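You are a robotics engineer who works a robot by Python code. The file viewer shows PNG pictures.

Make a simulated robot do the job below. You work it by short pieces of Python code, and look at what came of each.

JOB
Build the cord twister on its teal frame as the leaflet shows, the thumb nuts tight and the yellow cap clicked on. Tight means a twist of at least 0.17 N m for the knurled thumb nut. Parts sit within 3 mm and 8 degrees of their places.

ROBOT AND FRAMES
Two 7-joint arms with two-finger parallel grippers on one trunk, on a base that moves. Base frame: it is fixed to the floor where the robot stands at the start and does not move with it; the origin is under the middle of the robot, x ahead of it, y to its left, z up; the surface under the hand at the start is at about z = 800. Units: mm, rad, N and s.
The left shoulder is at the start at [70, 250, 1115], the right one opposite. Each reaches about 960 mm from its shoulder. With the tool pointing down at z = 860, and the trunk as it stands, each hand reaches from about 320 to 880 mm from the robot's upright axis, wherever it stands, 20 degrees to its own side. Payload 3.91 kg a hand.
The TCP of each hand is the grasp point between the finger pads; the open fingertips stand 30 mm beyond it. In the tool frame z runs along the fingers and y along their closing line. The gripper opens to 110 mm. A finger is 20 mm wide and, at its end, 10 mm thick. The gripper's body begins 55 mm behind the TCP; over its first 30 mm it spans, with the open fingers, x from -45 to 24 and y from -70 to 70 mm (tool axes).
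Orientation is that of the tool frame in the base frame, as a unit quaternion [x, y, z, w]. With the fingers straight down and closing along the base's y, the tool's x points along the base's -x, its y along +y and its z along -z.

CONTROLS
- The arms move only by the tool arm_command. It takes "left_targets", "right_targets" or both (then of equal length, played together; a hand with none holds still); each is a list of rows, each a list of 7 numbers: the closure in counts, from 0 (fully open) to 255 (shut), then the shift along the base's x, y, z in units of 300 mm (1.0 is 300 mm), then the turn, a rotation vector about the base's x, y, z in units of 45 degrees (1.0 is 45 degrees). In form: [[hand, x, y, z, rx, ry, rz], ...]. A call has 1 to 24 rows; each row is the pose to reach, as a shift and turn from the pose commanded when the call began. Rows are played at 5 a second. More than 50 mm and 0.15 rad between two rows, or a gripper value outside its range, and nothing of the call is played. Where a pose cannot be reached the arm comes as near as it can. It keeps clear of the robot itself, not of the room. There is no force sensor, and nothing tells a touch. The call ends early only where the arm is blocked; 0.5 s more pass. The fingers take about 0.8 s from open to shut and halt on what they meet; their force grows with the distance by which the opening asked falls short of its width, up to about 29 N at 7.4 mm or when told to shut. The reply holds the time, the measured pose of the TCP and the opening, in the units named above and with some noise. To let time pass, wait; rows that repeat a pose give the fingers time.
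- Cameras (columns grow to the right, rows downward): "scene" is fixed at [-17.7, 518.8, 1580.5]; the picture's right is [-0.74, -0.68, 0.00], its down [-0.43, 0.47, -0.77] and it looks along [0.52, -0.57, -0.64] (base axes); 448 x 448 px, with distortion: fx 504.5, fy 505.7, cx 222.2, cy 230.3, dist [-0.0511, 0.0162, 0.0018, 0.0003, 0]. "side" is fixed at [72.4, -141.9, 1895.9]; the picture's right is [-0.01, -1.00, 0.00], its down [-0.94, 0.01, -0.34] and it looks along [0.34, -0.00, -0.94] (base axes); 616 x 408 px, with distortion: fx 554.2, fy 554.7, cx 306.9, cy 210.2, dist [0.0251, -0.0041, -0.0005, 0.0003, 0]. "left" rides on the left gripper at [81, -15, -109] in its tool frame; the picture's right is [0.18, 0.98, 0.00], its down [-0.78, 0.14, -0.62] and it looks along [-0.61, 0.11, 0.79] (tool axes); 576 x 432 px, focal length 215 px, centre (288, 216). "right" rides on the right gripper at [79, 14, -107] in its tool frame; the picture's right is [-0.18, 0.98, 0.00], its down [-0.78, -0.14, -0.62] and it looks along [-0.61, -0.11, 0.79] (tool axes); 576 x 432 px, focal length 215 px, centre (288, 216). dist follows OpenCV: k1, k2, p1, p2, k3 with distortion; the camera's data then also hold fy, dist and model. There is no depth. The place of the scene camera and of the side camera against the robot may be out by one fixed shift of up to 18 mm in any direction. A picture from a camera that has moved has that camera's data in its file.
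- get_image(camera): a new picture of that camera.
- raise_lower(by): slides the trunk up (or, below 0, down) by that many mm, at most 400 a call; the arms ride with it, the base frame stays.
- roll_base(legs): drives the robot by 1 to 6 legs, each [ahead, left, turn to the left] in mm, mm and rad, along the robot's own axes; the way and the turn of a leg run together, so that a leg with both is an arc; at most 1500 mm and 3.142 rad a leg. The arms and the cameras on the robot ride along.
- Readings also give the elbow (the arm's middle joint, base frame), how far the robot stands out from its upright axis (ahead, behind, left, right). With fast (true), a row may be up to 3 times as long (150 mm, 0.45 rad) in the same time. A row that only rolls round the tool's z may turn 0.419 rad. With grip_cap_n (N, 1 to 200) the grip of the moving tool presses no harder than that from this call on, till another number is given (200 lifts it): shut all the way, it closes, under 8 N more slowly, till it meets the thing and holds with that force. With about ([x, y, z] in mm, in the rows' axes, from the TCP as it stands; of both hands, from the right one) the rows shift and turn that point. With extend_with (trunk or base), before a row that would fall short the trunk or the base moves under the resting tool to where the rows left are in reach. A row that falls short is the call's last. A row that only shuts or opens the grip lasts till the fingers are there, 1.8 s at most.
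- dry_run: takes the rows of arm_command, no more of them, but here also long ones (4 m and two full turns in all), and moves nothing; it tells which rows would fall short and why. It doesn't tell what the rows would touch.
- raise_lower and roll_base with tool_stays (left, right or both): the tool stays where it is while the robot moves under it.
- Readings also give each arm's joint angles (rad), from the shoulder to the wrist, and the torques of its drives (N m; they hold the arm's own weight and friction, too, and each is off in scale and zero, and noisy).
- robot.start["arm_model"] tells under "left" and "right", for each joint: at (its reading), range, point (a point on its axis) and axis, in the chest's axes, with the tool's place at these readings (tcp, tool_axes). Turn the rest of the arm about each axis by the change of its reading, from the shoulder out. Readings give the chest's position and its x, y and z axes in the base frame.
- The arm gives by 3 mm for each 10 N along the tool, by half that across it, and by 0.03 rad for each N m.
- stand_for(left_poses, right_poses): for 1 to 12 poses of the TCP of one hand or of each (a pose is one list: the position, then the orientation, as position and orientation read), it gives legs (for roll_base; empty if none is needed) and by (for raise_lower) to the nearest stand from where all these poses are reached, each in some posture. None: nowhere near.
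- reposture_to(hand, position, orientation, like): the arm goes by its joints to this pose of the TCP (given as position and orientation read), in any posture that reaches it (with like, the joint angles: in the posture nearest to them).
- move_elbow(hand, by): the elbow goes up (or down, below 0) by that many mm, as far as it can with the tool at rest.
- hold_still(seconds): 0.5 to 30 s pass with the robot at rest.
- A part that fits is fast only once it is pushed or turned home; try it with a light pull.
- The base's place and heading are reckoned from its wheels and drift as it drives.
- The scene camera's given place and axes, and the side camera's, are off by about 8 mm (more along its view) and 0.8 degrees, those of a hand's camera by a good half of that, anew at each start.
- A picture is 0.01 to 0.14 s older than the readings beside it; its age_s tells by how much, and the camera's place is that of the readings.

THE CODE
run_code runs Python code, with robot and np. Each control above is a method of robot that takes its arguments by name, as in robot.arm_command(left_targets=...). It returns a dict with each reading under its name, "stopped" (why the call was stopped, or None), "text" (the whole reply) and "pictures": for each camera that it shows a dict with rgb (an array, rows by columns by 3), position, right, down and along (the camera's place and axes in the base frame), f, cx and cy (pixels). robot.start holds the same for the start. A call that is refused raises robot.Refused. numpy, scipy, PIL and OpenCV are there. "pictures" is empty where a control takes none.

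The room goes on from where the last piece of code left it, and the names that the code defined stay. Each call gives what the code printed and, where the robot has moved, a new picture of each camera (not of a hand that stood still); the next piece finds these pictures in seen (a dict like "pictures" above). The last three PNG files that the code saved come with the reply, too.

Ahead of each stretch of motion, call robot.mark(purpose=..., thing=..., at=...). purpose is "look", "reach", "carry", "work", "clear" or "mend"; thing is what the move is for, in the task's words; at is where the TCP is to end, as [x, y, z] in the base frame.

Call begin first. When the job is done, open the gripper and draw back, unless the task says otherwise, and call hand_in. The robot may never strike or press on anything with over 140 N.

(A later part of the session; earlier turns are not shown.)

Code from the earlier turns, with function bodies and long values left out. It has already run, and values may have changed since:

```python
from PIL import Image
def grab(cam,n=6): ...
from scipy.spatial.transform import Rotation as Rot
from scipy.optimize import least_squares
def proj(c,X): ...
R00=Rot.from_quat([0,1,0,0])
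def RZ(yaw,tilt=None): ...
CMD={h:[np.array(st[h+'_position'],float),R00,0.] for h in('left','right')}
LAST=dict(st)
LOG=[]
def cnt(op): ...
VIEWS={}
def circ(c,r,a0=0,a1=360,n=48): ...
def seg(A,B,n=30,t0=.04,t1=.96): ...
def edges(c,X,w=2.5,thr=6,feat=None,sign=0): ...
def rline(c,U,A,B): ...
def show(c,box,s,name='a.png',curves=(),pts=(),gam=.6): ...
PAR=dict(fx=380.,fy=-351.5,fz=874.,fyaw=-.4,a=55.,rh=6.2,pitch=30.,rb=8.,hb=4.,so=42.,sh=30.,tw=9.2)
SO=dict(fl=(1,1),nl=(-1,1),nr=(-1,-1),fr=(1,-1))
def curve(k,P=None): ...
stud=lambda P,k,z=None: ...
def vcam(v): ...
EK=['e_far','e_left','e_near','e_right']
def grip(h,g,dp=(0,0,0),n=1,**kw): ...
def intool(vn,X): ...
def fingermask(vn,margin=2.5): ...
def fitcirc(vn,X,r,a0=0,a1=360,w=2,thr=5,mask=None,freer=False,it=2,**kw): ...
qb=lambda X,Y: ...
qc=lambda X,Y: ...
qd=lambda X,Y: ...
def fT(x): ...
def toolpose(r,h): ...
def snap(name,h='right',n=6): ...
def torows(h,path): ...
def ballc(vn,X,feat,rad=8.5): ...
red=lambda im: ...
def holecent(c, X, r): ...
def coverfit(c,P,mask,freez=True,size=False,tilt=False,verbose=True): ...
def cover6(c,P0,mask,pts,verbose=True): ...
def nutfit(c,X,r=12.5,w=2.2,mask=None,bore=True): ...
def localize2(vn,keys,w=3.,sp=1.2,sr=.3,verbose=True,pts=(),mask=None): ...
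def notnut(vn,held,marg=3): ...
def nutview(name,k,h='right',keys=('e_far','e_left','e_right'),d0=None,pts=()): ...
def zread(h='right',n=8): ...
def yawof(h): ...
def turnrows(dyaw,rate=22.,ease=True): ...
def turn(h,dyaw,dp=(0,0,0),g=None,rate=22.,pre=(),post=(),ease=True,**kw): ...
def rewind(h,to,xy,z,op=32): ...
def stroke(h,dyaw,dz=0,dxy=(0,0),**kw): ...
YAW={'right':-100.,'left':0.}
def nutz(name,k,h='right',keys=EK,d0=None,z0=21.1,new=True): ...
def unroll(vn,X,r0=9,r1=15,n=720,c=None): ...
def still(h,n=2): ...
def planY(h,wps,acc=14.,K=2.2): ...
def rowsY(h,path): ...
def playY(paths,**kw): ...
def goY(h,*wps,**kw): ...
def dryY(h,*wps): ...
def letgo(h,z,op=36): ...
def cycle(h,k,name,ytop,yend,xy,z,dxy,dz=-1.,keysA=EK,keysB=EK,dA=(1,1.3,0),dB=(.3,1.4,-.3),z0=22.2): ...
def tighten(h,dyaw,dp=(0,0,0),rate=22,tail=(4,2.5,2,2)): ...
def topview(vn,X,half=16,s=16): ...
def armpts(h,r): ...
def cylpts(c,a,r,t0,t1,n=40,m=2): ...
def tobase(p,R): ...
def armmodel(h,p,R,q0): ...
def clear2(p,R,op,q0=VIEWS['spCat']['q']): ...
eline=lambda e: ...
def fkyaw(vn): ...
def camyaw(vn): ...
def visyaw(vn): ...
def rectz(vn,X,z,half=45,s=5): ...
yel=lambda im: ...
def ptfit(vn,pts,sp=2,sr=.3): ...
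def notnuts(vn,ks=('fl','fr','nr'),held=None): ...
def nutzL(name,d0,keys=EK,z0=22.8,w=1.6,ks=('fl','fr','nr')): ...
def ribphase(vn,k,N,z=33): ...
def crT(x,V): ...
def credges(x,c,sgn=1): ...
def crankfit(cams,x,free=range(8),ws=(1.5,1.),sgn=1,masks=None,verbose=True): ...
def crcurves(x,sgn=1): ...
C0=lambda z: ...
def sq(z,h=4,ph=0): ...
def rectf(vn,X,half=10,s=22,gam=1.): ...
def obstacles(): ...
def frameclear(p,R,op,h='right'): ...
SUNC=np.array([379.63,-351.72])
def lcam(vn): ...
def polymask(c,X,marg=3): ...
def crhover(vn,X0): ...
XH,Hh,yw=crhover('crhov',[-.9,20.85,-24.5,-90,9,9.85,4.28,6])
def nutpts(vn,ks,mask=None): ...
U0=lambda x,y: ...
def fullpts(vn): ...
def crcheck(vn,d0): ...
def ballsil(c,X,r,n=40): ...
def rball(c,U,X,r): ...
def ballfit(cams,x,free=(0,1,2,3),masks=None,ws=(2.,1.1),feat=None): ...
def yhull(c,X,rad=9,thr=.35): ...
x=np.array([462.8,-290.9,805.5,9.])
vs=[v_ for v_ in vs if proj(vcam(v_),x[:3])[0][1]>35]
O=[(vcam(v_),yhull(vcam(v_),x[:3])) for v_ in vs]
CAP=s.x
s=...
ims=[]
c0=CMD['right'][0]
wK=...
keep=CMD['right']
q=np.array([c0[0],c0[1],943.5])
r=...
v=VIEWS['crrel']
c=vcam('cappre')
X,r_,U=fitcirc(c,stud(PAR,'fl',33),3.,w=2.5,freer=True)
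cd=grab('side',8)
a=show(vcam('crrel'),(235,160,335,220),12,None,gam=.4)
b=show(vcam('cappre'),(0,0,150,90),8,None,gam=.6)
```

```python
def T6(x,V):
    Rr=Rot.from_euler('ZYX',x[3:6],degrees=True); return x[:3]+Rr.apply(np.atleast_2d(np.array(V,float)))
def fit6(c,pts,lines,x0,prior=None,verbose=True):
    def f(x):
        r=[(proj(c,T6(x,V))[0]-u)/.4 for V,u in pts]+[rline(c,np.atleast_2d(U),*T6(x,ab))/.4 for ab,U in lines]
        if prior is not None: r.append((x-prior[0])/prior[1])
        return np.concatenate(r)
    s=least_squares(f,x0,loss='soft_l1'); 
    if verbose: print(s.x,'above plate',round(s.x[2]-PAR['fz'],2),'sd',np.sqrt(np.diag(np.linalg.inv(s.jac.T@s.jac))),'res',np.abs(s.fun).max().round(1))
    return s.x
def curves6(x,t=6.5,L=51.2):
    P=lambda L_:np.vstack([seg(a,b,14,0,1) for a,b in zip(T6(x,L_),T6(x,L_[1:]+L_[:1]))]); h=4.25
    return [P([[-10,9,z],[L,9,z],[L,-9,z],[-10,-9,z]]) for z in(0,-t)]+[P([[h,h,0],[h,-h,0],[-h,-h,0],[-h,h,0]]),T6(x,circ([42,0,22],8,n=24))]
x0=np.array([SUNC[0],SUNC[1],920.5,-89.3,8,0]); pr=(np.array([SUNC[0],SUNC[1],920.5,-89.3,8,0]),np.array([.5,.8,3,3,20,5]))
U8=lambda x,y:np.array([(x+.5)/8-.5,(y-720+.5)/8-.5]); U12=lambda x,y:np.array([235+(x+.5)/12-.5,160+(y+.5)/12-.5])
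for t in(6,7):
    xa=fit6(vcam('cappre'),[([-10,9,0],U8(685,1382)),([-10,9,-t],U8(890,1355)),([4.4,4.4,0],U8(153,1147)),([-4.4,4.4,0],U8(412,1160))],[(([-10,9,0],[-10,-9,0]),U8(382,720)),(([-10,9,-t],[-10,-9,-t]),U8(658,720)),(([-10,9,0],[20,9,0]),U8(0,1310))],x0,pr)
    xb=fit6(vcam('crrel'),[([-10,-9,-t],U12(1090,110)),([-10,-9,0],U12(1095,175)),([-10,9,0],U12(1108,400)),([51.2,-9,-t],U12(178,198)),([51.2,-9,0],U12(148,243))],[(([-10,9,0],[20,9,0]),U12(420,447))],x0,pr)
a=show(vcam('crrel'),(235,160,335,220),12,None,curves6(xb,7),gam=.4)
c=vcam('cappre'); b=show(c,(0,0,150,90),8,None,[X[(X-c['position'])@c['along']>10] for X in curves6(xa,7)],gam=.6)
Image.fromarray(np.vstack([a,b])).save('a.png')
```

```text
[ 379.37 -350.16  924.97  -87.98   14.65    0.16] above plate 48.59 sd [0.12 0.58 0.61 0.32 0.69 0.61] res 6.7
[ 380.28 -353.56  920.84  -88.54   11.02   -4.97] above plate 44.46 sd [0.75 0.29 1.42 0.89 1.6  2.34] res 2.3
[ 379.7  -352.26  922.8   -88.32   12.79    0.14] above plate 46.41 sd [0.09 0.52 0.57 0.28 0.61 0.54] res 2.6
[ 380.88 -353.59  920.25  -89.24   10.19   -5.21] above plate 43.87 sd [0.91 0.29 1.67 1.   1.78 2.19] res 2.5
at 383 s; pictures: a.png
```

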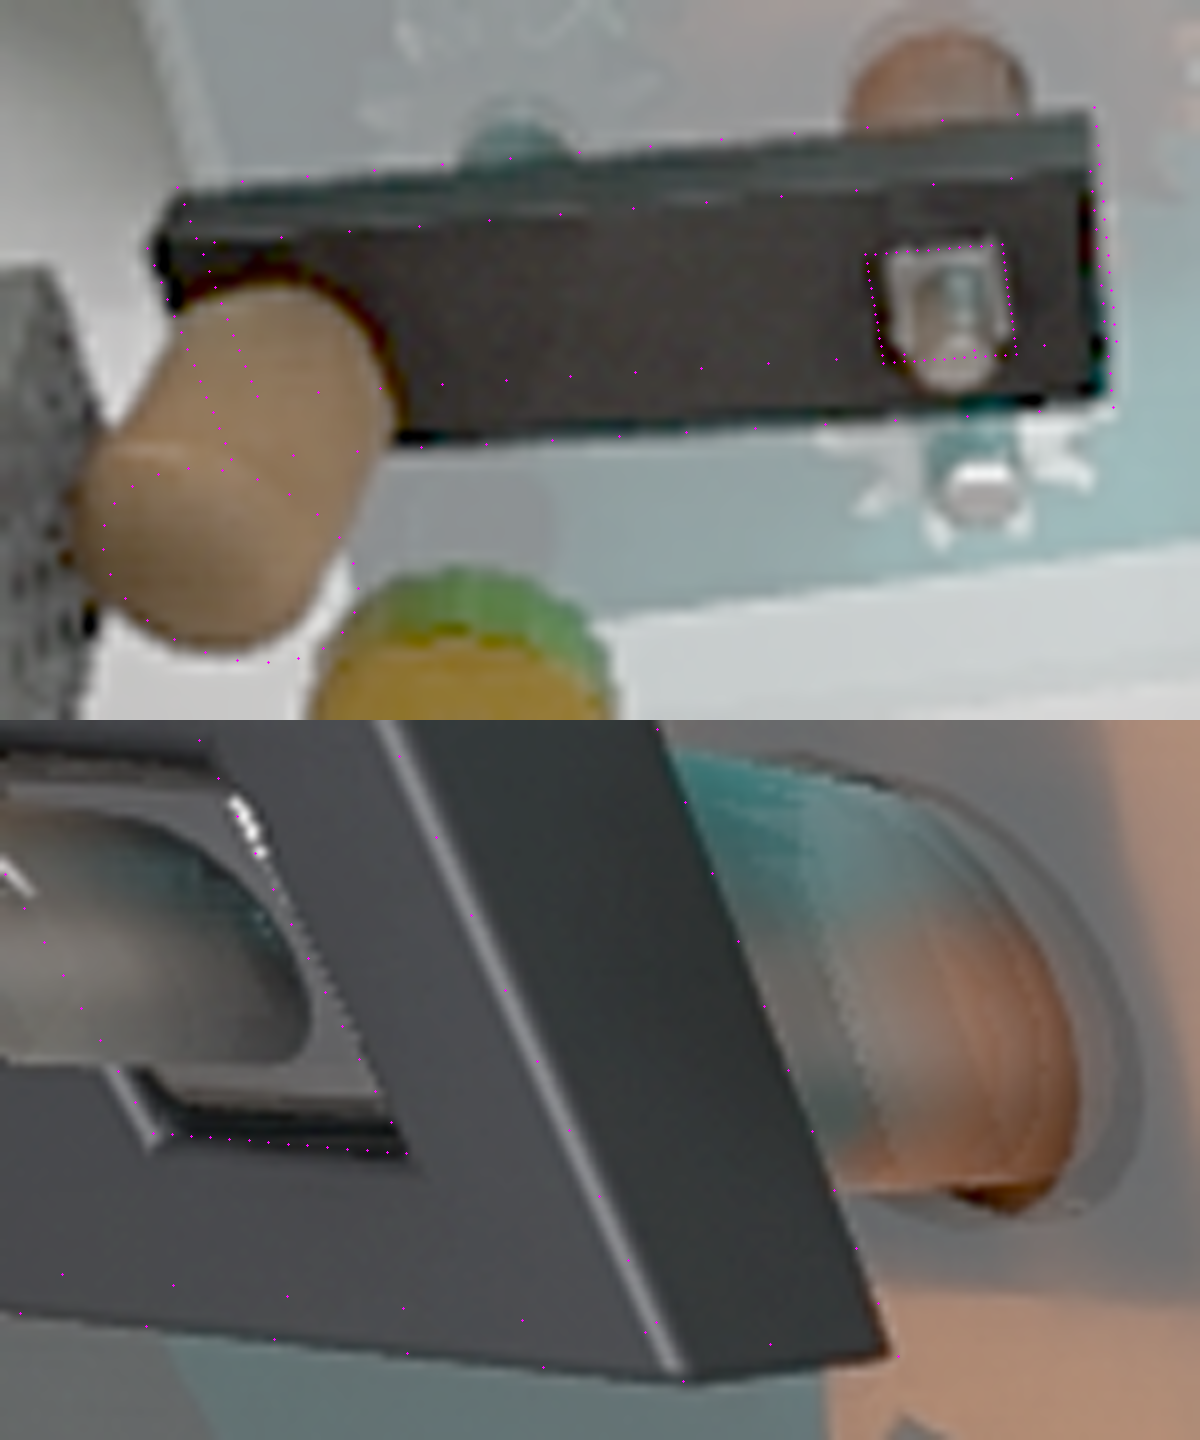

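```python
c=vcam('cappre'); U=yhull(c,CAP[:3]); U=U[U[:,0]>proj(c,CAP[:3])[0][0]-4]
s=least_squares(lambda v:rball(c,U,np.r_[v[:2],805.3],8.9),CAP[:2],loss='cauchy',f_scale=.25); print(s.x,intool('cappre',np.r_[s.x,805.3]))
c0=CMD['right'][0]+[-.3,-.3,0]
r=goY('right',dict(p=[c0[0],c0[1],831.7],v=9))
v=snap('capat'); v['d']=np.array([.3,1.1,-.5,0,0,0])
show(vcam('capat'),(170,100,400,280),5,'a.png',[curve(k) for k in('e_far','e_left','n_fl')]+[ballsil(vcam('capat'),CAP[:3],9)],gam=.6)
if r['right_position'][2]<834:
    r=grip('right',255); v=snap('capheld0'); v['d']=np.array([.3,1.1,-.5,0,0,0])
    show(vcam('capheld0'),(170,100,400,280),5,'b.png',[ballsil(vcam('capheld0'),CAP[:3],9)],gam=.6)
```

```text
[ 462.16 -290.46] [ 1.13  0.52 56.66]
r t 384.1 pos [ 462.78 -292.02  832.1 ] err [-0.12  0.78  0.4 ] rot err [-0.03  0.23 -0.05] open 28.8 stop None
   yaw 15.0 q [0.923, 0.803, -1.627, 1.815, 0.979, -1.201, 0.878] T7 0.37 elbow [301.7, -596.5, 1170.1]
r t 384.7 pos [ 462.58 -292.32  832.1 ] err [-0.32  0.48  0.4 ] rot err [ 0.07  0.36 -0.05] open 15.5 stop None
at 385 s; pictures: scene, right, side, a.png, b.png
```

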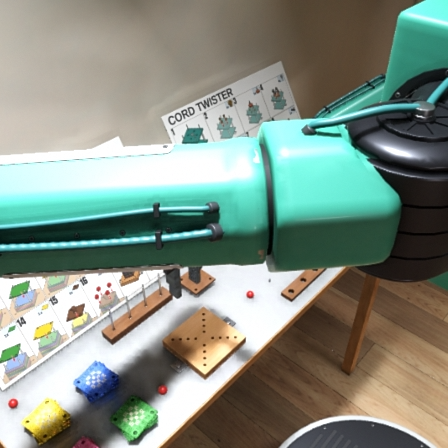

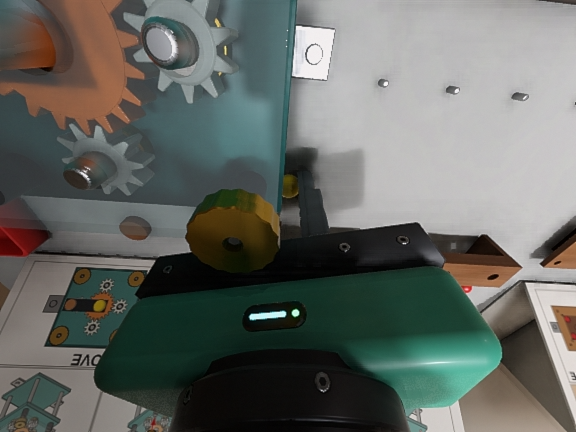

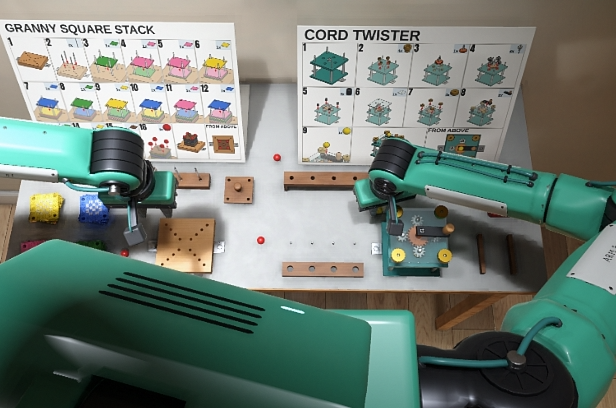

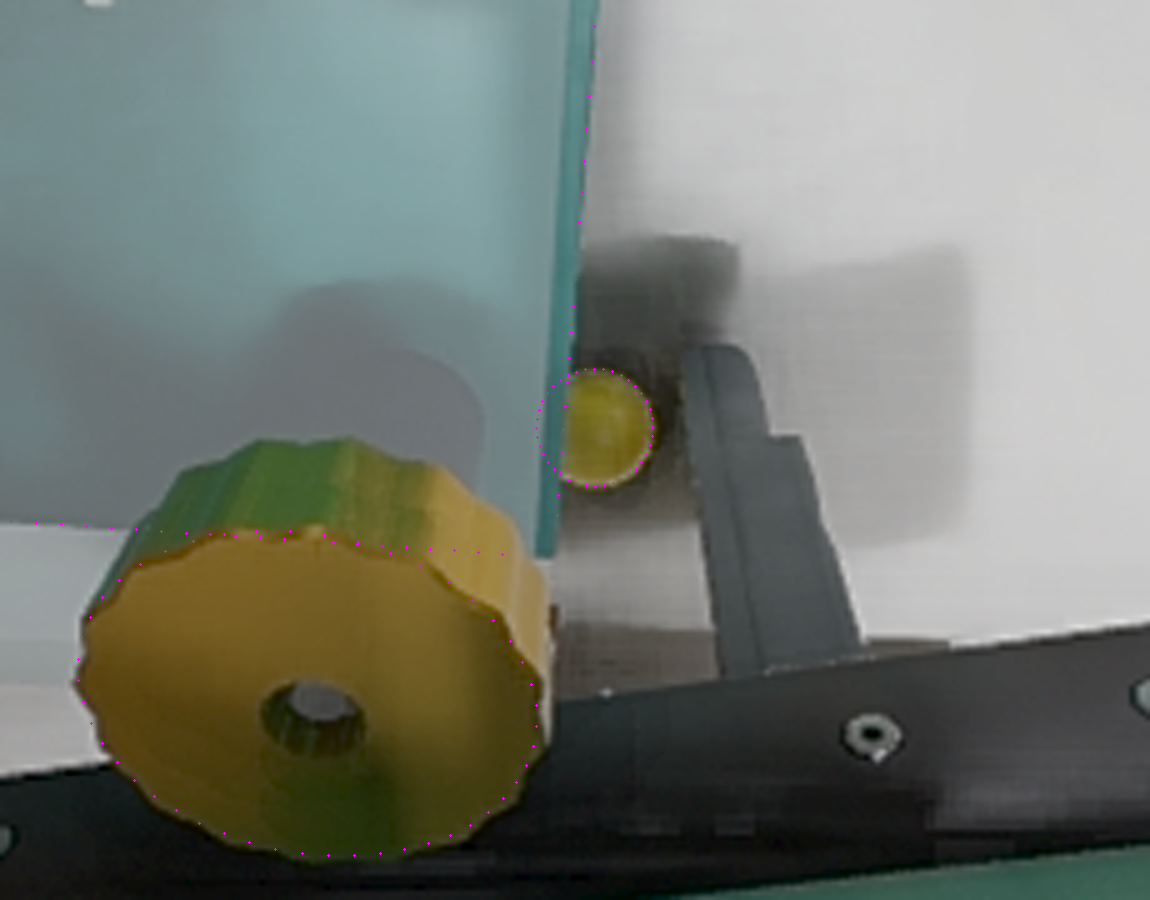

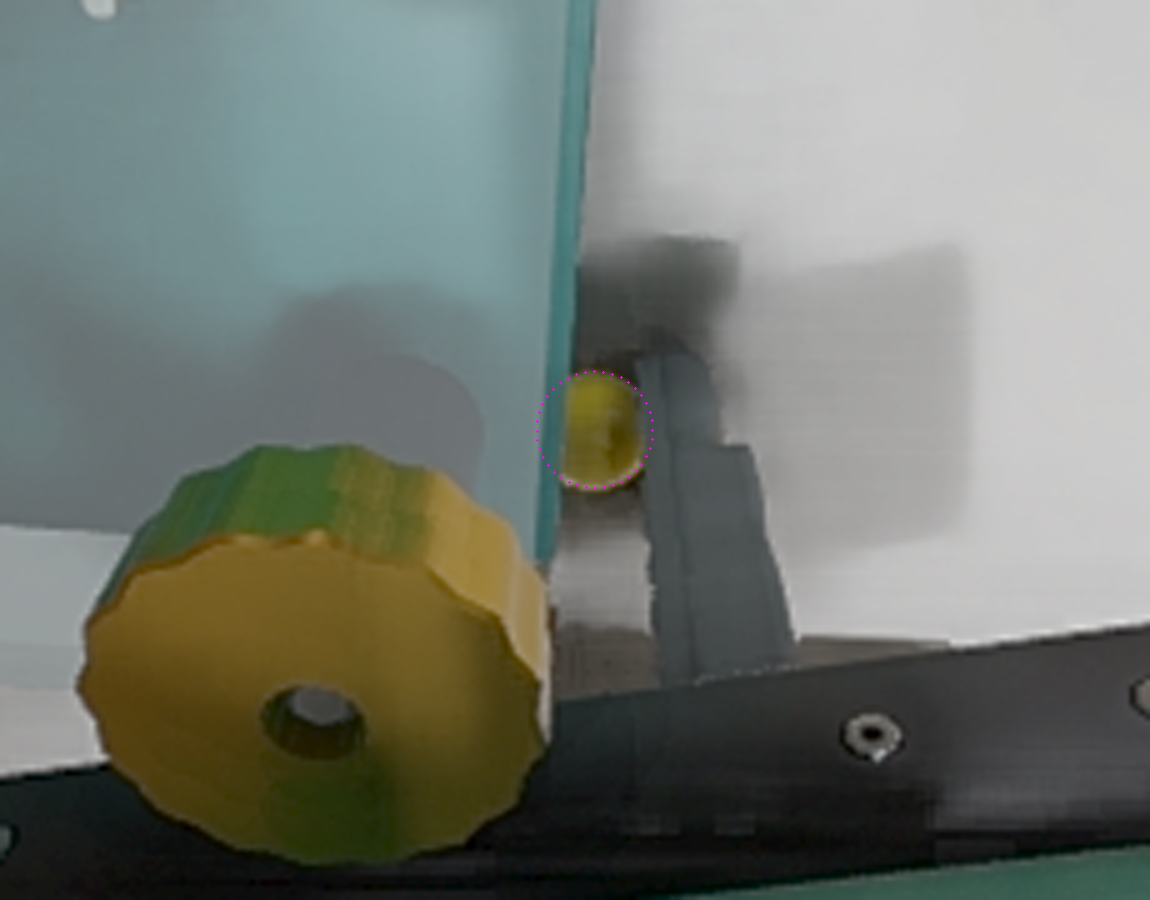

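```python
c=vcam('capat'); X,r_,U=fitcirc(c,stud(PAR,'fl',33),3.,w=2.5,freer=True)
localize2('capat',['e_far','e_left'],w=1.5,mask=notnuts('capat',('fl','fr')),pts=[(stud(PAR,'fl',33),proj(c,X)[0])])
print('cap in tool',intool('capat',CAP[:3]))
c0=CMD['right'][0]; T=np.r_[SUNC-[0,1.3],967.]
w=[dict(p=[c0[0]+.5,c0[1],870],v=14,r=5),dict(p=[c0[0]+.5,c0[1],978],v=32,r=35),dict(p=[T[0],T[1],975],yaw=1,v=30,r=8),dict(p=T,v=8)]
if dryY('right',*w):
    robot.mark(purpose='carry',thing='yellow cap',at=[SUNC[0],SUNC[1],954])
    r=goY('right',*w)
    v=snap('caphov'); v['d']=np.array([0,1.,0,0,0,0])
    show(vcam('caphov'),(170,60,390,240),6,'a.png',[curve(k) for k in EK]+[curve('n_'+k) for k in SO],gam=.6)
```

```text
capat pose [ 463.72 -291.27  831.34] d [ 0.26  0.94 -0.75] [-0.05 -0.08  0.05] vs cmd [ 0.82  1.53 -0.36] sd [0.42 0.19 0.4 ] [('e_far', 32, 0.14), ('e_left', 30, 0.24)]
cap in tool [ 0.72  0.37 26.74]
11 rows; every row is in reach
r t 387.6 pos [ 381.1  -353.25  968.1 ] err [ 1.47 -0.23  1.1 ] rot err [ 0.11  0.12 -0.29] open 15.4 stop None
   yaw 1.0 q [0.995, 1.145, -1.541, 2.272, 1.063, -1.354, 1.169] T7 0.28 elbow [224.0, -676.4, 1247.9]
at 388 s; pictures: scene, right, side, a.png
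```

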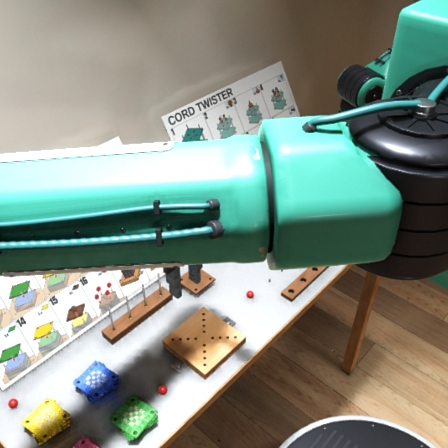

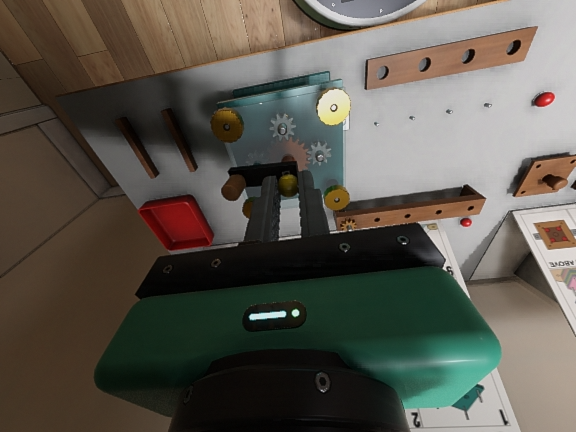

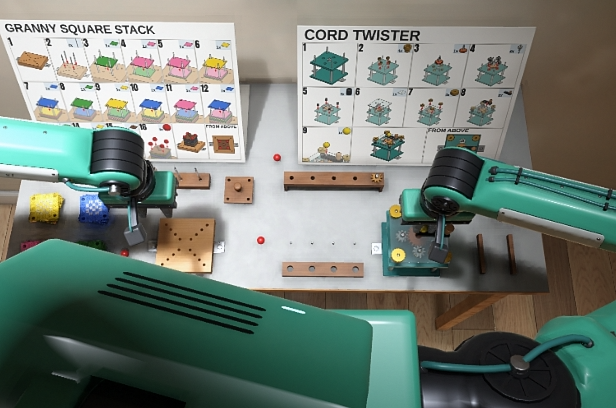

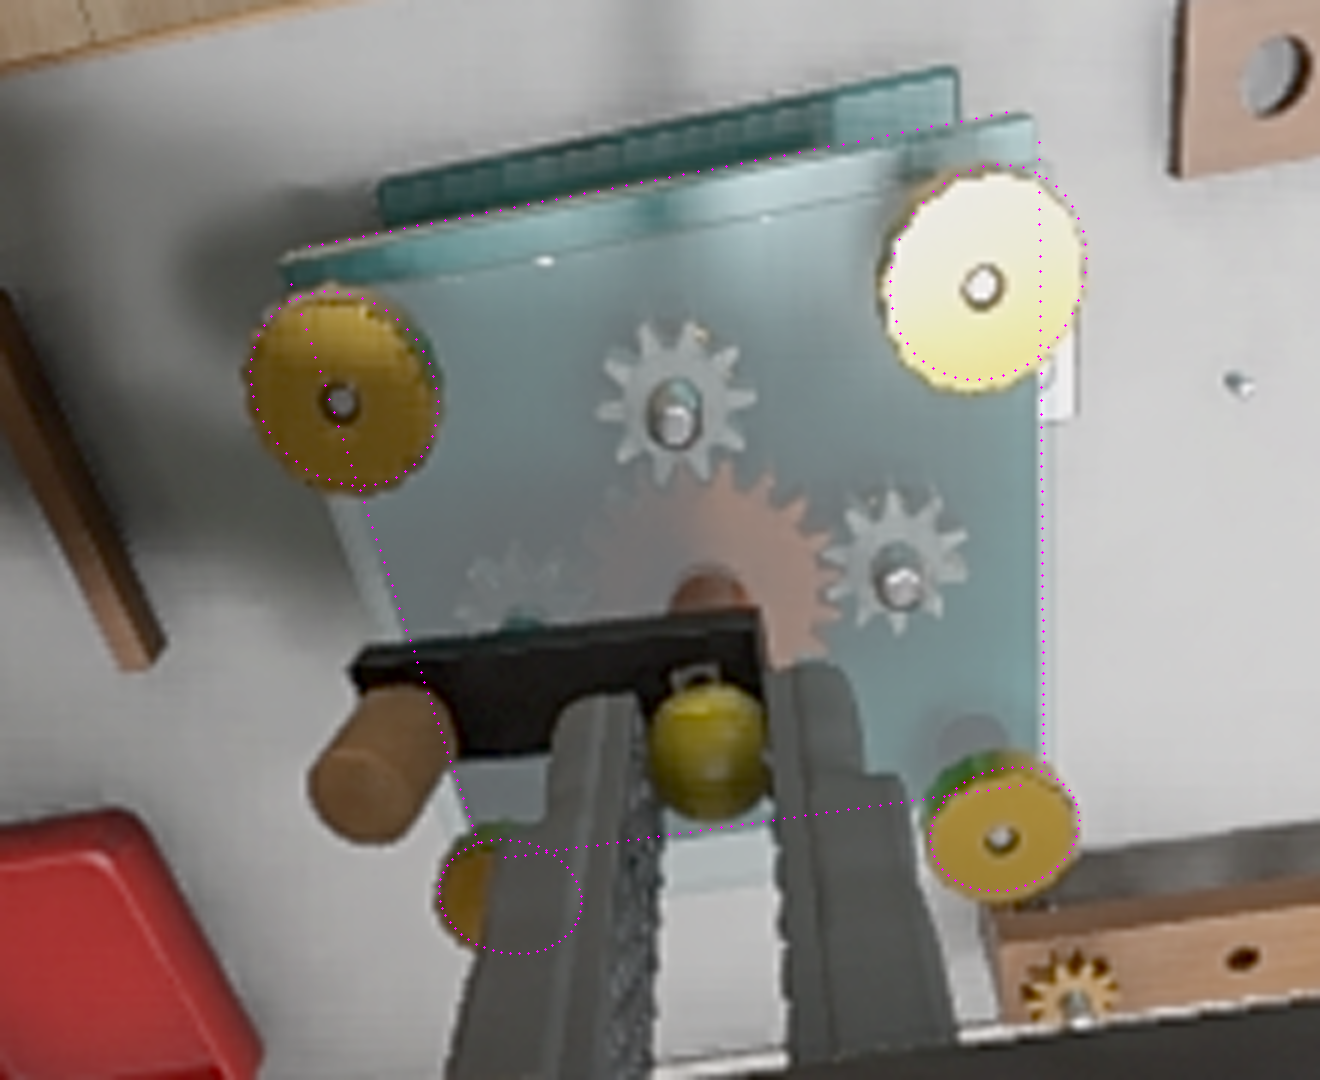

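```python
def caploc(vn,d0,ks=('nr','nl','fl'),verbose=True):
    v=VIEWS[vn]; v['d']=np.array(d0,float); fm=fingermask(vn,1)
    for it,w in enumerate((2.5,1.3,1.2)):
        c=vcam(vn); pts=[]
        for k in ks:
            X,r_,U=fitcirc(c,stud(PAR,k,33),12.2,w=w,freer=it>0,mask=fm); X2,r2,_=fitcirc(c,X,2.8,w=1.2,freer=True)
            pts.append((stud(PAR,k,33),proj(c,(X+X2)/2 if np.linalg.norm(X-X2)<.6 else X)[0]))
            if it==2 and verbose: print('  ',k,(X-stud(PAR,k,33))[:2],(X2-stud(PAR,k,33))[:2],round(r_,2))
        mn=notnuts(vn,tuple(SO)); p,R=localize2(vn,['e_left'],w=1.2,mask=mn,pts=pts,sp=.8,sr=.2,verbose=it==2)
    return p,R
def capheld(vn,z=26.3,mask=None):
    lc=lcam(vn); fm=fingermask(vn,1); x=np.array([-.6,-.2,-z,8.9])
    for w in(1.8,1.):
        U=edges(lc,ballsil(lc,x[:3],x[3],60),w,thr=3,feat=yel); U=U[fm(U)]
        if mask is not None: U=U[mask(U)]
        s=least_squares(lambda v:rball(lc,U,np.r_[v[:2],-z],v[2]),x[[0,1,3]],loss='cauchy',f_scale=.25); x[[0,1,3]]=s.x
    print(vn,'cap in level frame',x,len(U)); return x,U
p,R=caploc('caphov',[-1,1.5,0,0,0,0])
xh,U=capheld('caphov'); x0_,U0_=capheld('capheld0',mask=lambda U:U[:,0]>284.5); x1_,U1_=capheld('capat',mask=lambda U:U[:,0]>284.5)
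Bc=p+(R*R00.inv()).apply(xh[:3]); print('cap centre',Bc,'off',SUNC-Bc[:2],'bottom above plate',Bc[2]-6.5-PAR['fz'])
PT_=np.r_[SUNC,C0(51.3)[2]]
ims=[show(lcam('caphov'),(270,160,306,204),14,None,[ballsil(lcam('caphov'),xh[:3],xh[3])],[U],gam=.45)]
for vn in('crin2','crrel'):
    c=vcam(vn); u=proj(c,PT_)[0]; ims.append(show(c,(298,160,334,204),14,None,[circ(PT_,2.5,n=16),sq(43.6,3.5,1.15)+np.r_[SUNC-C0(0)[:2],0]],gam=.6))
Image.fromarray(np.hstack(ims)).save('a.png')
c=vcam('caphov'); show(c,(215,140,315,210),12,'b.png',[sq(43.6,3.5,1.15)+np.r_[SUNC-C0(0)[:2],0],circ(PT_,2.5,n=16)]+curves6(np.array([379.7,-352.6,921.2,-88.8,12,0]),7),gam=.45)
```

```text
nr [-0.01 -0.04] [ 0.3  -0.69] 12.38
   nl [ 0.02 -0.05] [-0.04  0.02] 12.25
   fl [0.38 0.38] [-0.47  0.81] 12.56
caphov pose [ 380.53 -351.26  967.9 ] d [-0.97  1.66 -0.59] [0.07 0.03 0.02] vs cmd [0.9  1.76 0.9 ] sd [0.22 0.19 0.43] [('e_left', 28, 0.13)]
caphov cap in level frame [ -0.54  -0.19 -26.3    7.86] 30
capheld0 cap in level frame [ -0.74  -0.24 -26.3    8.04] 25
capat cap in level frame [ -1.15   0.12 -26.3    8.03] 37
cap centre [ 379.94 -351.4   941.6 ] off [-0.31 -0.32] bottom above plate 58.714198366462824
at 388 s; pictures: a.png, b.png
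```

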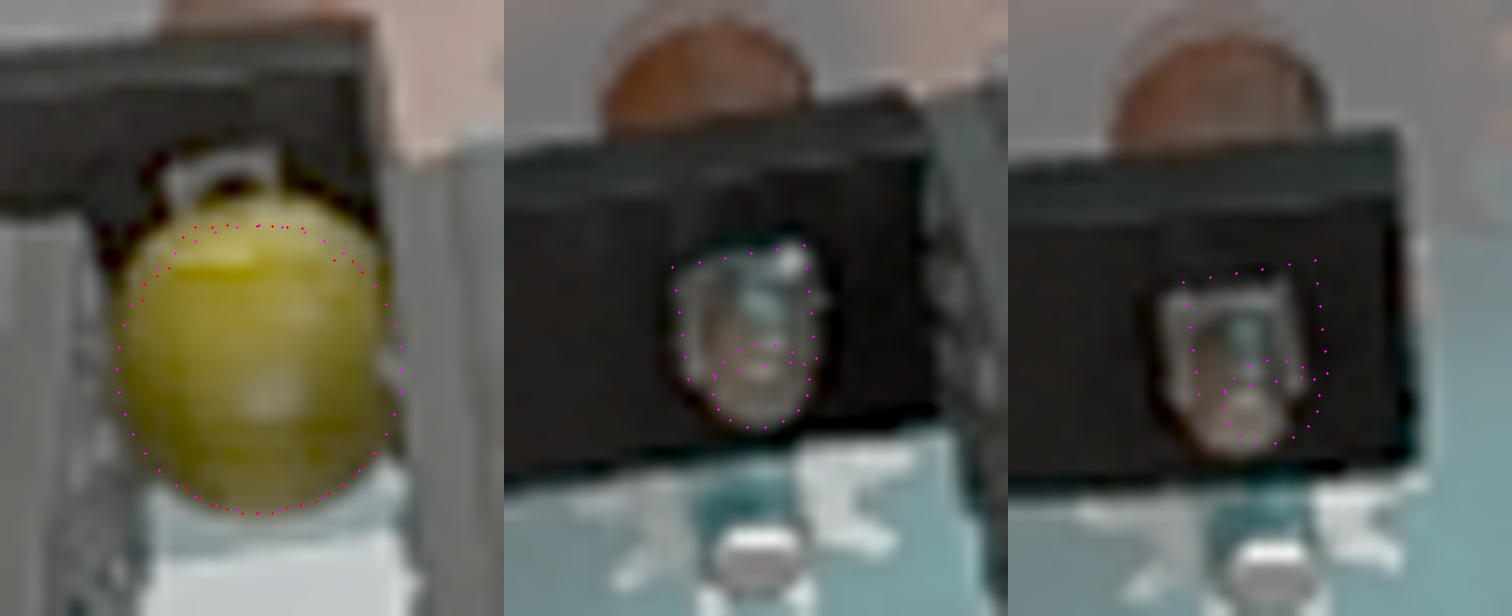

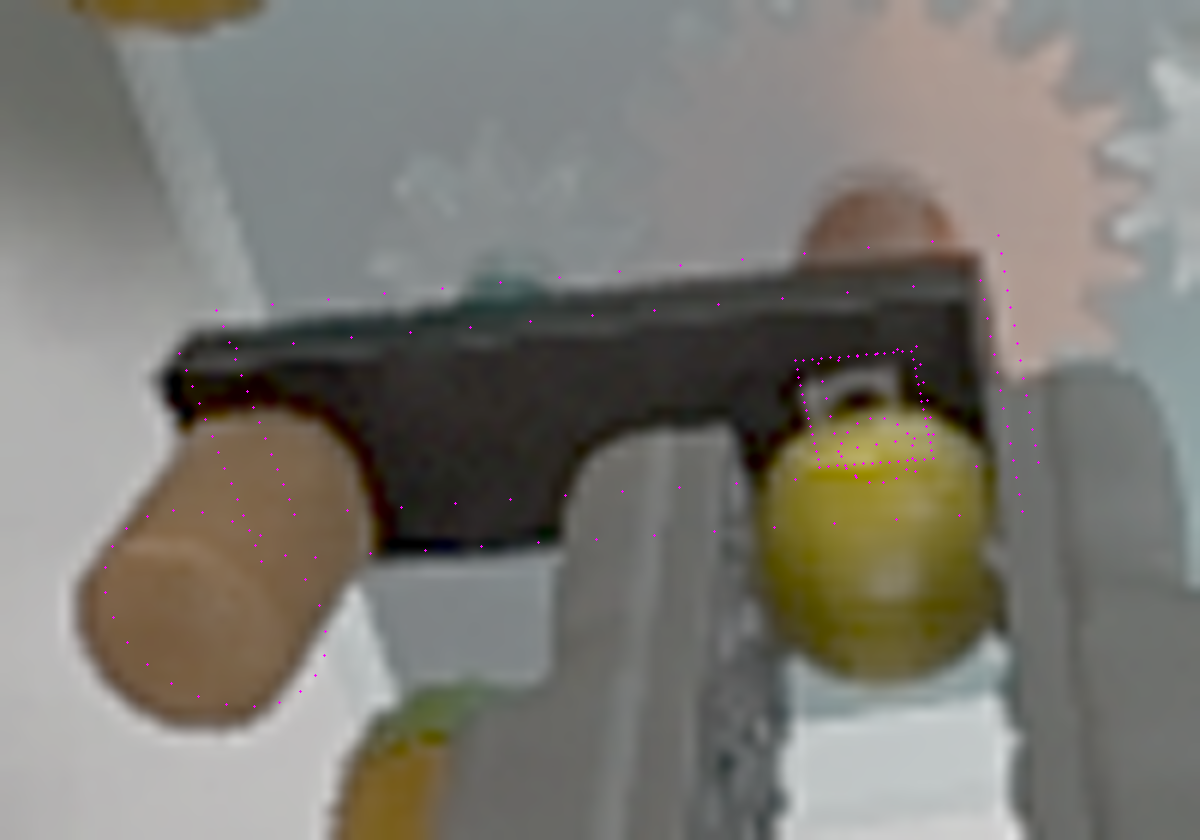

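```python
def capheld(vn,z=26.3,mask=None,x0=(-1.3,-.2)):
    lc=lcam(vn); fm=fingermask(vn,1); x=np.array([x0[0],x0[1],-z,9.])
    for w in(1.,.8):
        U=edges(lc,ballsil(lc,x[:3],x[3],60),w,thr=2); U=U[fm(U)]
        if mask is not None: U=U[mask(U)]
        s=least_squares(lambda v:rball(lc,U,np.r_[v[:2],-z],v[2]),x[[0,1,3]],loss='cauchy',f_scale=.25); x[[0,1,3]]=s.x
    print(vn,'cap in level frame',x,len(U)); return x,U
xh,U=capheld('caphov'); x0_,U0_=capheld('capheld0',mask=lambda U:U[:,0]>284.5); x1_,U1_=capheld('capat',mask=lambda U:U[:,0]>284.5,x0=(-1.2,.2))
ims=[show(lcam(n_),(270,160,306,204),14,None,[ballsil(lcam(n_),x_[:3],x_[3])],[U_],gam=.45) for n_,x_,U_ in(('caphov',xh,U),('capheld0',x0_,U0_),('capat',x1_,U1_))]
Image.fromarray(np.hstack(ims)).save('a.png')
rows=[]
for vn in('crin2','crrel','cappre','caphov'):
    im,draw=rectf(vn,np.r_[SUNC,C0(43.6)[2]],half=9,s=24,gam=.55); draw(sq(43.6,3.5,1.15)+np.r_[SUNC-C0(0)[:2],0]); draw(circ(np.r_[SUNC,C0(43.6)[2]],2.5,n=16),(0,255,255)); rows.append(im)
Image.fromarray(np.hstack(rows)).save('b.png')
```

```text
caphov cap in level frame [ -1.15  -0.07 -26.3    8.77] 29
capheld0 cap in level frame [ -0.54  -0.03 -26.3    9.11] 20
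capat cap in level frame [ -0.91   0.38 -26.3    9.03] 37
at 388 s; pictures: a.png, b.png
```

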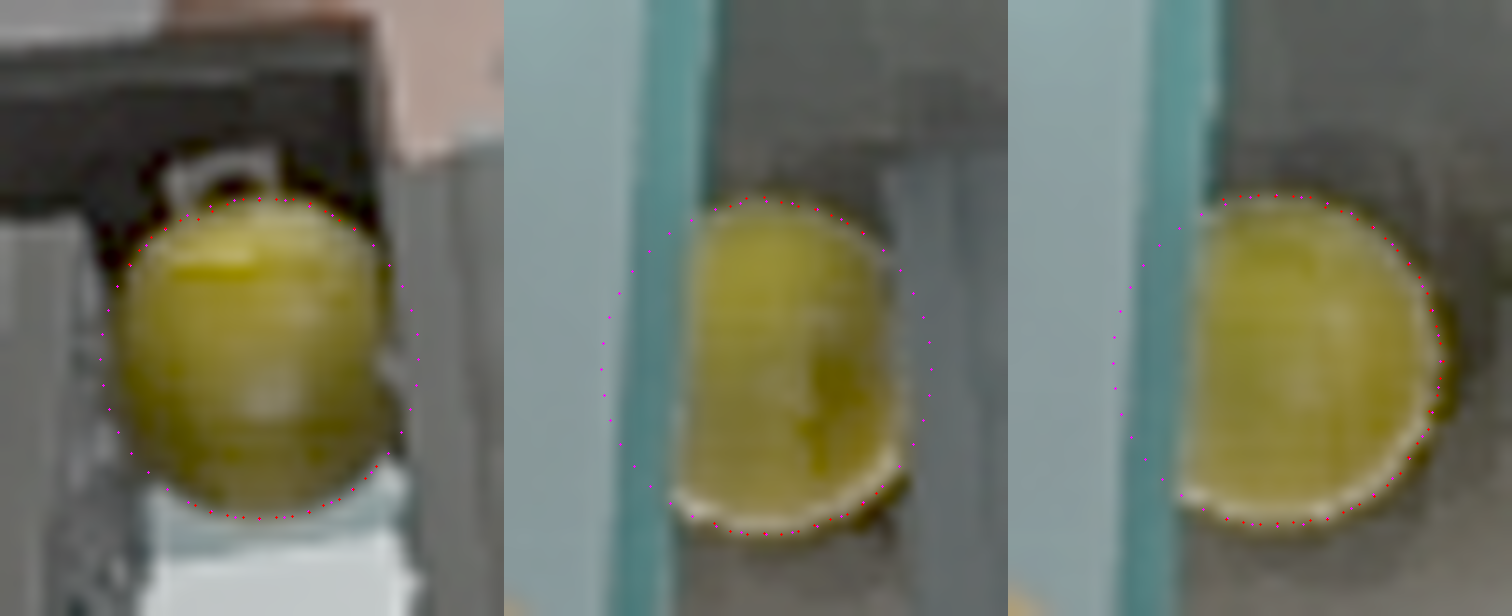

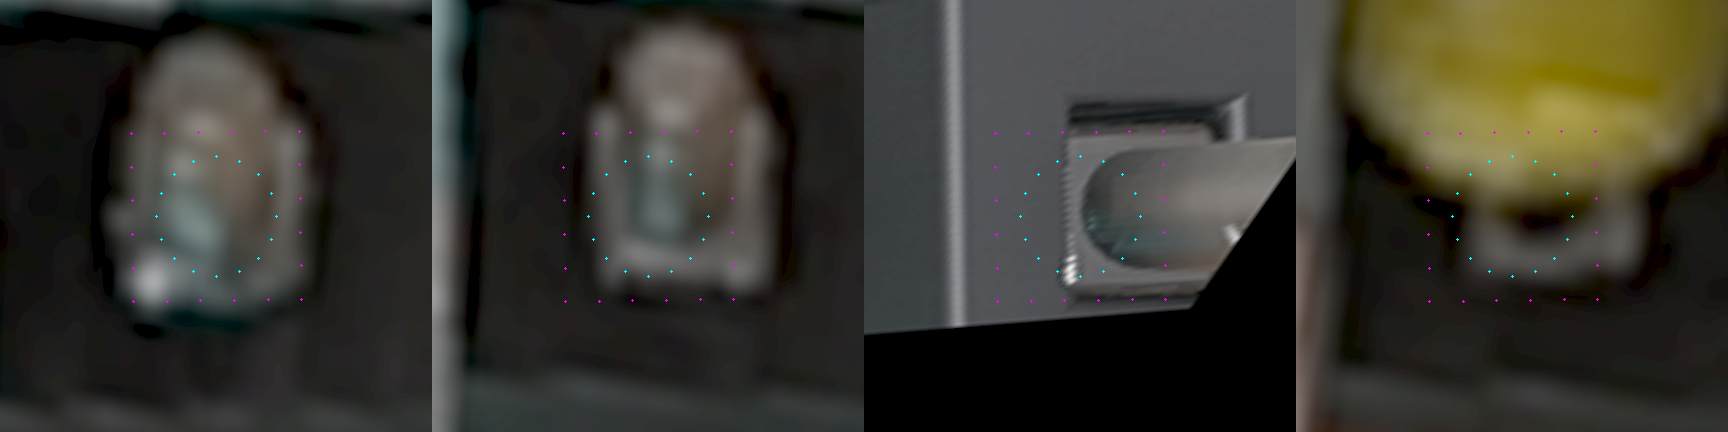

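```python
c=vcam('caphov'); 
pin=np.array([380.1,-353.3,PAR['fz']+51.3])
u=proj(c,pin)[0]; print(u)
show(c,(u[0]-60,u[1]-70,u[0]+60,u[1]+50),8,'a.png',curves=[circ(pin,2.5,n=16)],gam=.7)
Image.fromarray(c['rgb']).resize((1152,864),Image.BICUBIC).save('b.png')
print(PAR['fz'])
```

```text
[285.79 177.88]
876.3865389519364
at 388 s; pictures: a.png, b.png
```

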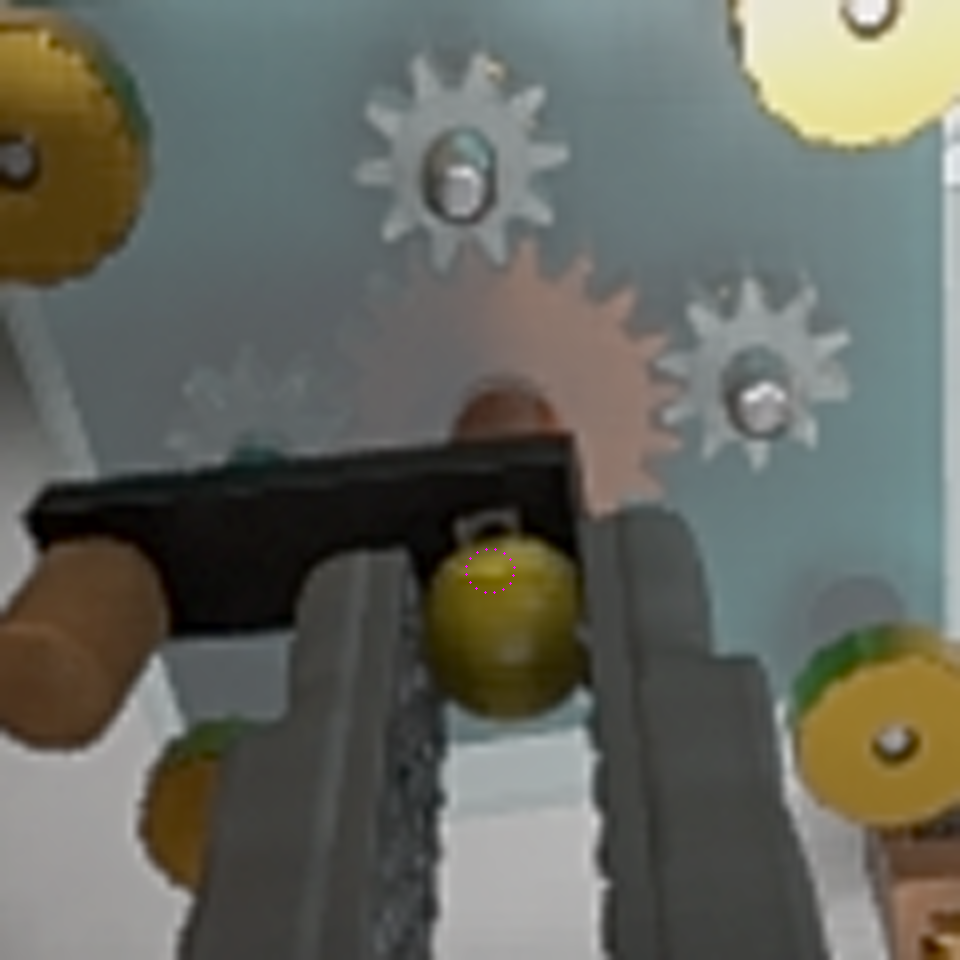

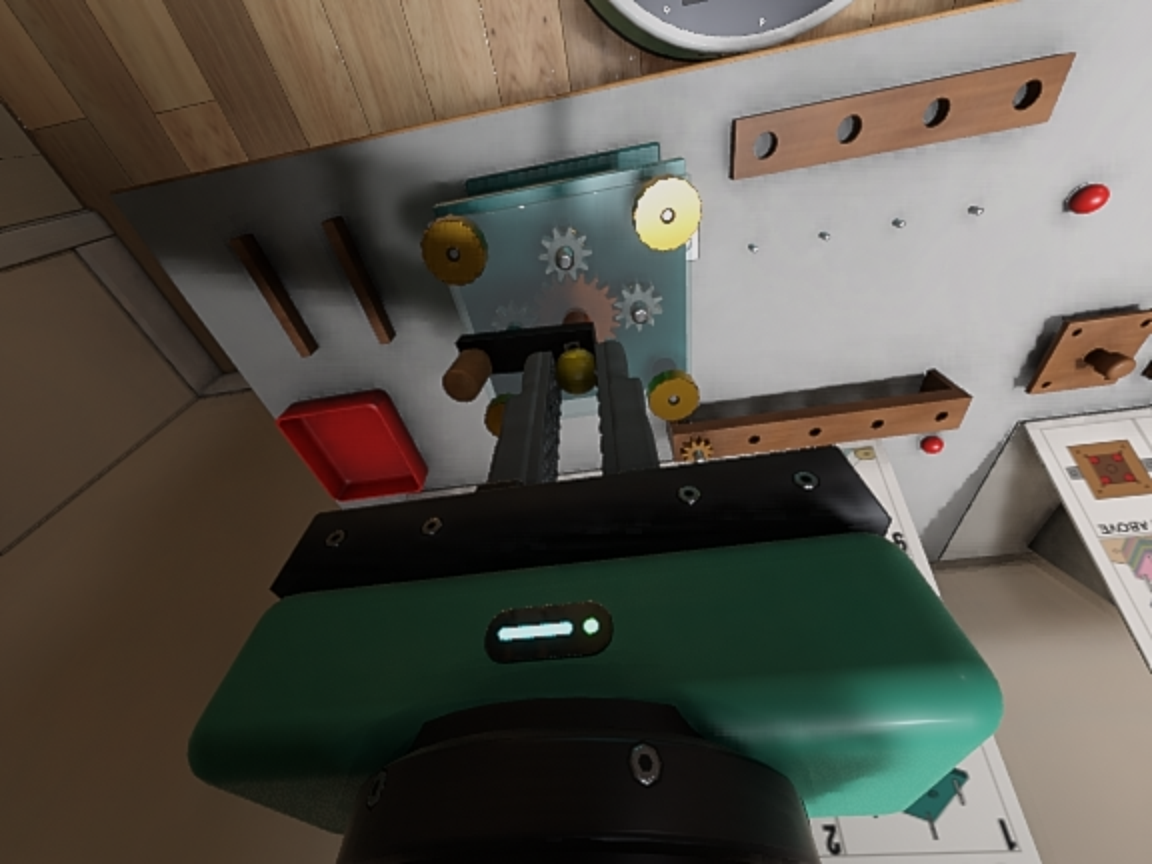

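```python
robot.mark(purpose='carry',thing='yellow cap onto the pin of the sun shaft',at=[380.2,-354.9,957.5])
r=goY('right',dict(p=(380.2,-354.9,963),v=5,r=2),dict(p=(380.2,-354.9,957.5),v=2.5))
v=snap('capin1'); print(v['p'],v['op'])
p,R=caploc('capin1',VIEWS['caphov']['d']); print(p, VIEWS['capin1']['d'])
x,U=capheld('capin1')
c=vcam('capin1'); u=proj(c,pin)[0]
show(c,(u[0]-60,u[1]-70,u[0]+60,u[1]+50),8,'a.png',gam=.7);
```

```text
r t 388.5 pos [ 379.9  -354.35  957.7 ] err [-0.3   0.55  0.2 ] rot err [ 0.11  0.23 -0.18] open 15.4 stop None
   yaw 1.0 q [0.979, 1.145, -1.548, 2.257, 1.045, -1.335, 1.159] T7 0.3 elbow [221.8, -676.4, 1245.7]
[ 380.54 -354.63  958.38] 15.4
   nr [-0.17  0.14] [ 0.03 -0.33] 12.33
   nl [0.03 0.08] [0.07 0.19] 12.2
   fl [0.22 0.37] [0.45 0.34] 12.41
capin1 pose [ 380.54 -353.21  957.94] d [ 0.01  1.41 -0.43] [0.07 0.01 0.01] vs cmd [0.34 1.69 0.44] sd [0.21 0.17 0.41] [('e_left', 28, 0.13)]
[ 380.54 -353.21  957.94] [ 0.01  1.41 -0.43  0.    0.    0.  ]
capin1 cap in level frame [ -1.21  -0.09 -26.3    8.78] 28
at 389 s; pictures: scene, right, side, a.png
```

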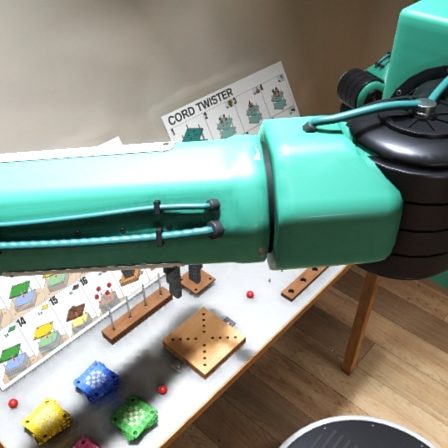

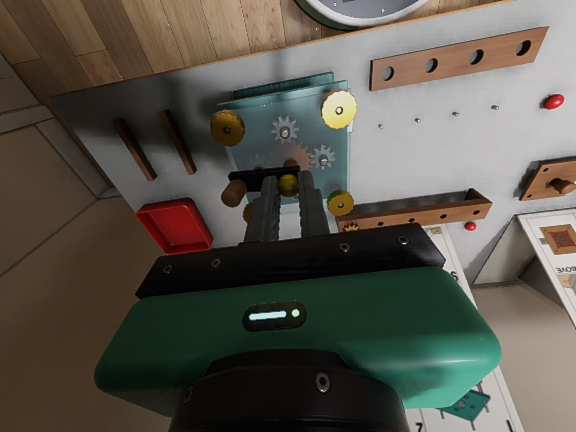

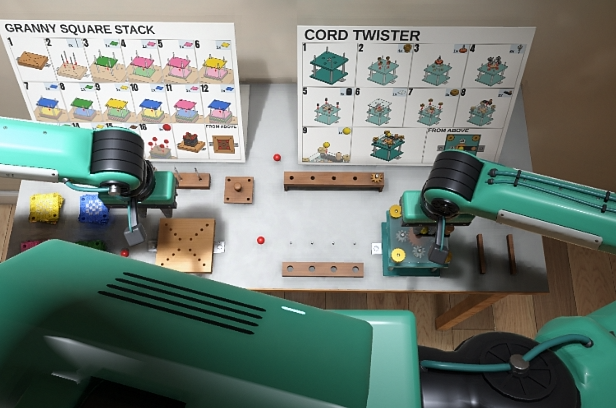

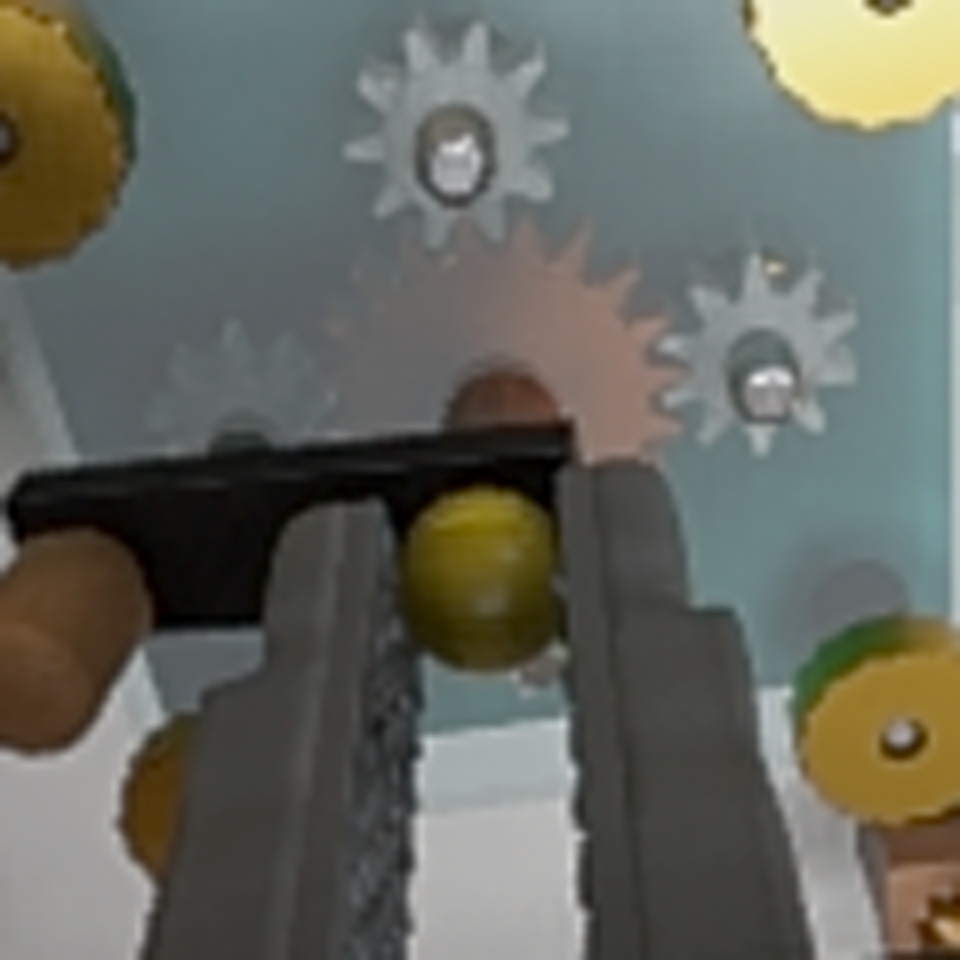

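```python
robot.mark(purpose='work',thing='press the yellow cap on until it clicks',at=[380.4,-353.8,951.5])
r=goY('right',dict(p=(380.4,-353.8,951.5),v=2.))
v=snap('capin2'); print(v['p'],v['op'], LAST['right_joint torques'])
p,R=caploc('capin2',VIEWS['capin1']['d']); print(p, VIEWS['capin2']['d'])
x,U=capheld('capin2')
c=vcam('capin2'); u=proj(c,pin)[0]
show(c,(u[0]-70,u[1]-70,u[0]+50,u[1]+50),8,'a.png',gam=.6);
for L in LOG[-3:]: print(L['right_joint torques'])
```

```text
r t 389.5 pos [ 380.   -351.95  954.3 ] err [-0.4   1.85  2.8 ] rot err [ 0.11  0.12 -0.18] open 15.4 stop None
   yaw 1.0 q [0.974, 1.138, -1.548, 2.251, 1.038, -1.332, 1.161] T7 0.25 elbow [224.8, -675.1, 1244.4]
[ 380.44 -352.11  954.75] 15.4 [11.15, 5.54, 2.11, 0.44, -0.14, -0.04, 0.25]
   nr [-0.08  0.24] [-0.11 -0.27] 12.35
   nl [0.04 0.03] [0.02 0.11] 12.2
   fl [0.28 0.44] [-0.43  0.9 ] 12.45
capin2 pose [ 380.04 -351.66  954.48] d [-0.4   0.45 -0.27] [0.05 0.02 0.01] vs cmd [-0.36  2.14  2.98] sd [0.2  0.17 0.4 ] [('e_left', 28, 0.13)]
[ 380.04 -351.66  954.48] [-0.4   0.45 -0.27  0.    0.    0.  ]
capin2 cap in level frame [ -1.19  -0.11 -26.3    8.79] 28
[14.08, 5.19, 4.76, 3.58, 0.11, -0.24, 0.28]
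[15.55, 5.78, 4.71, 2.73, -0.02, -0.12, 0.3]
[11.15, 5.54, 2.11, 0.44, -0.14, -0.04, 0.25]
at 390 s; pictures: scene, right, side, a.png
```

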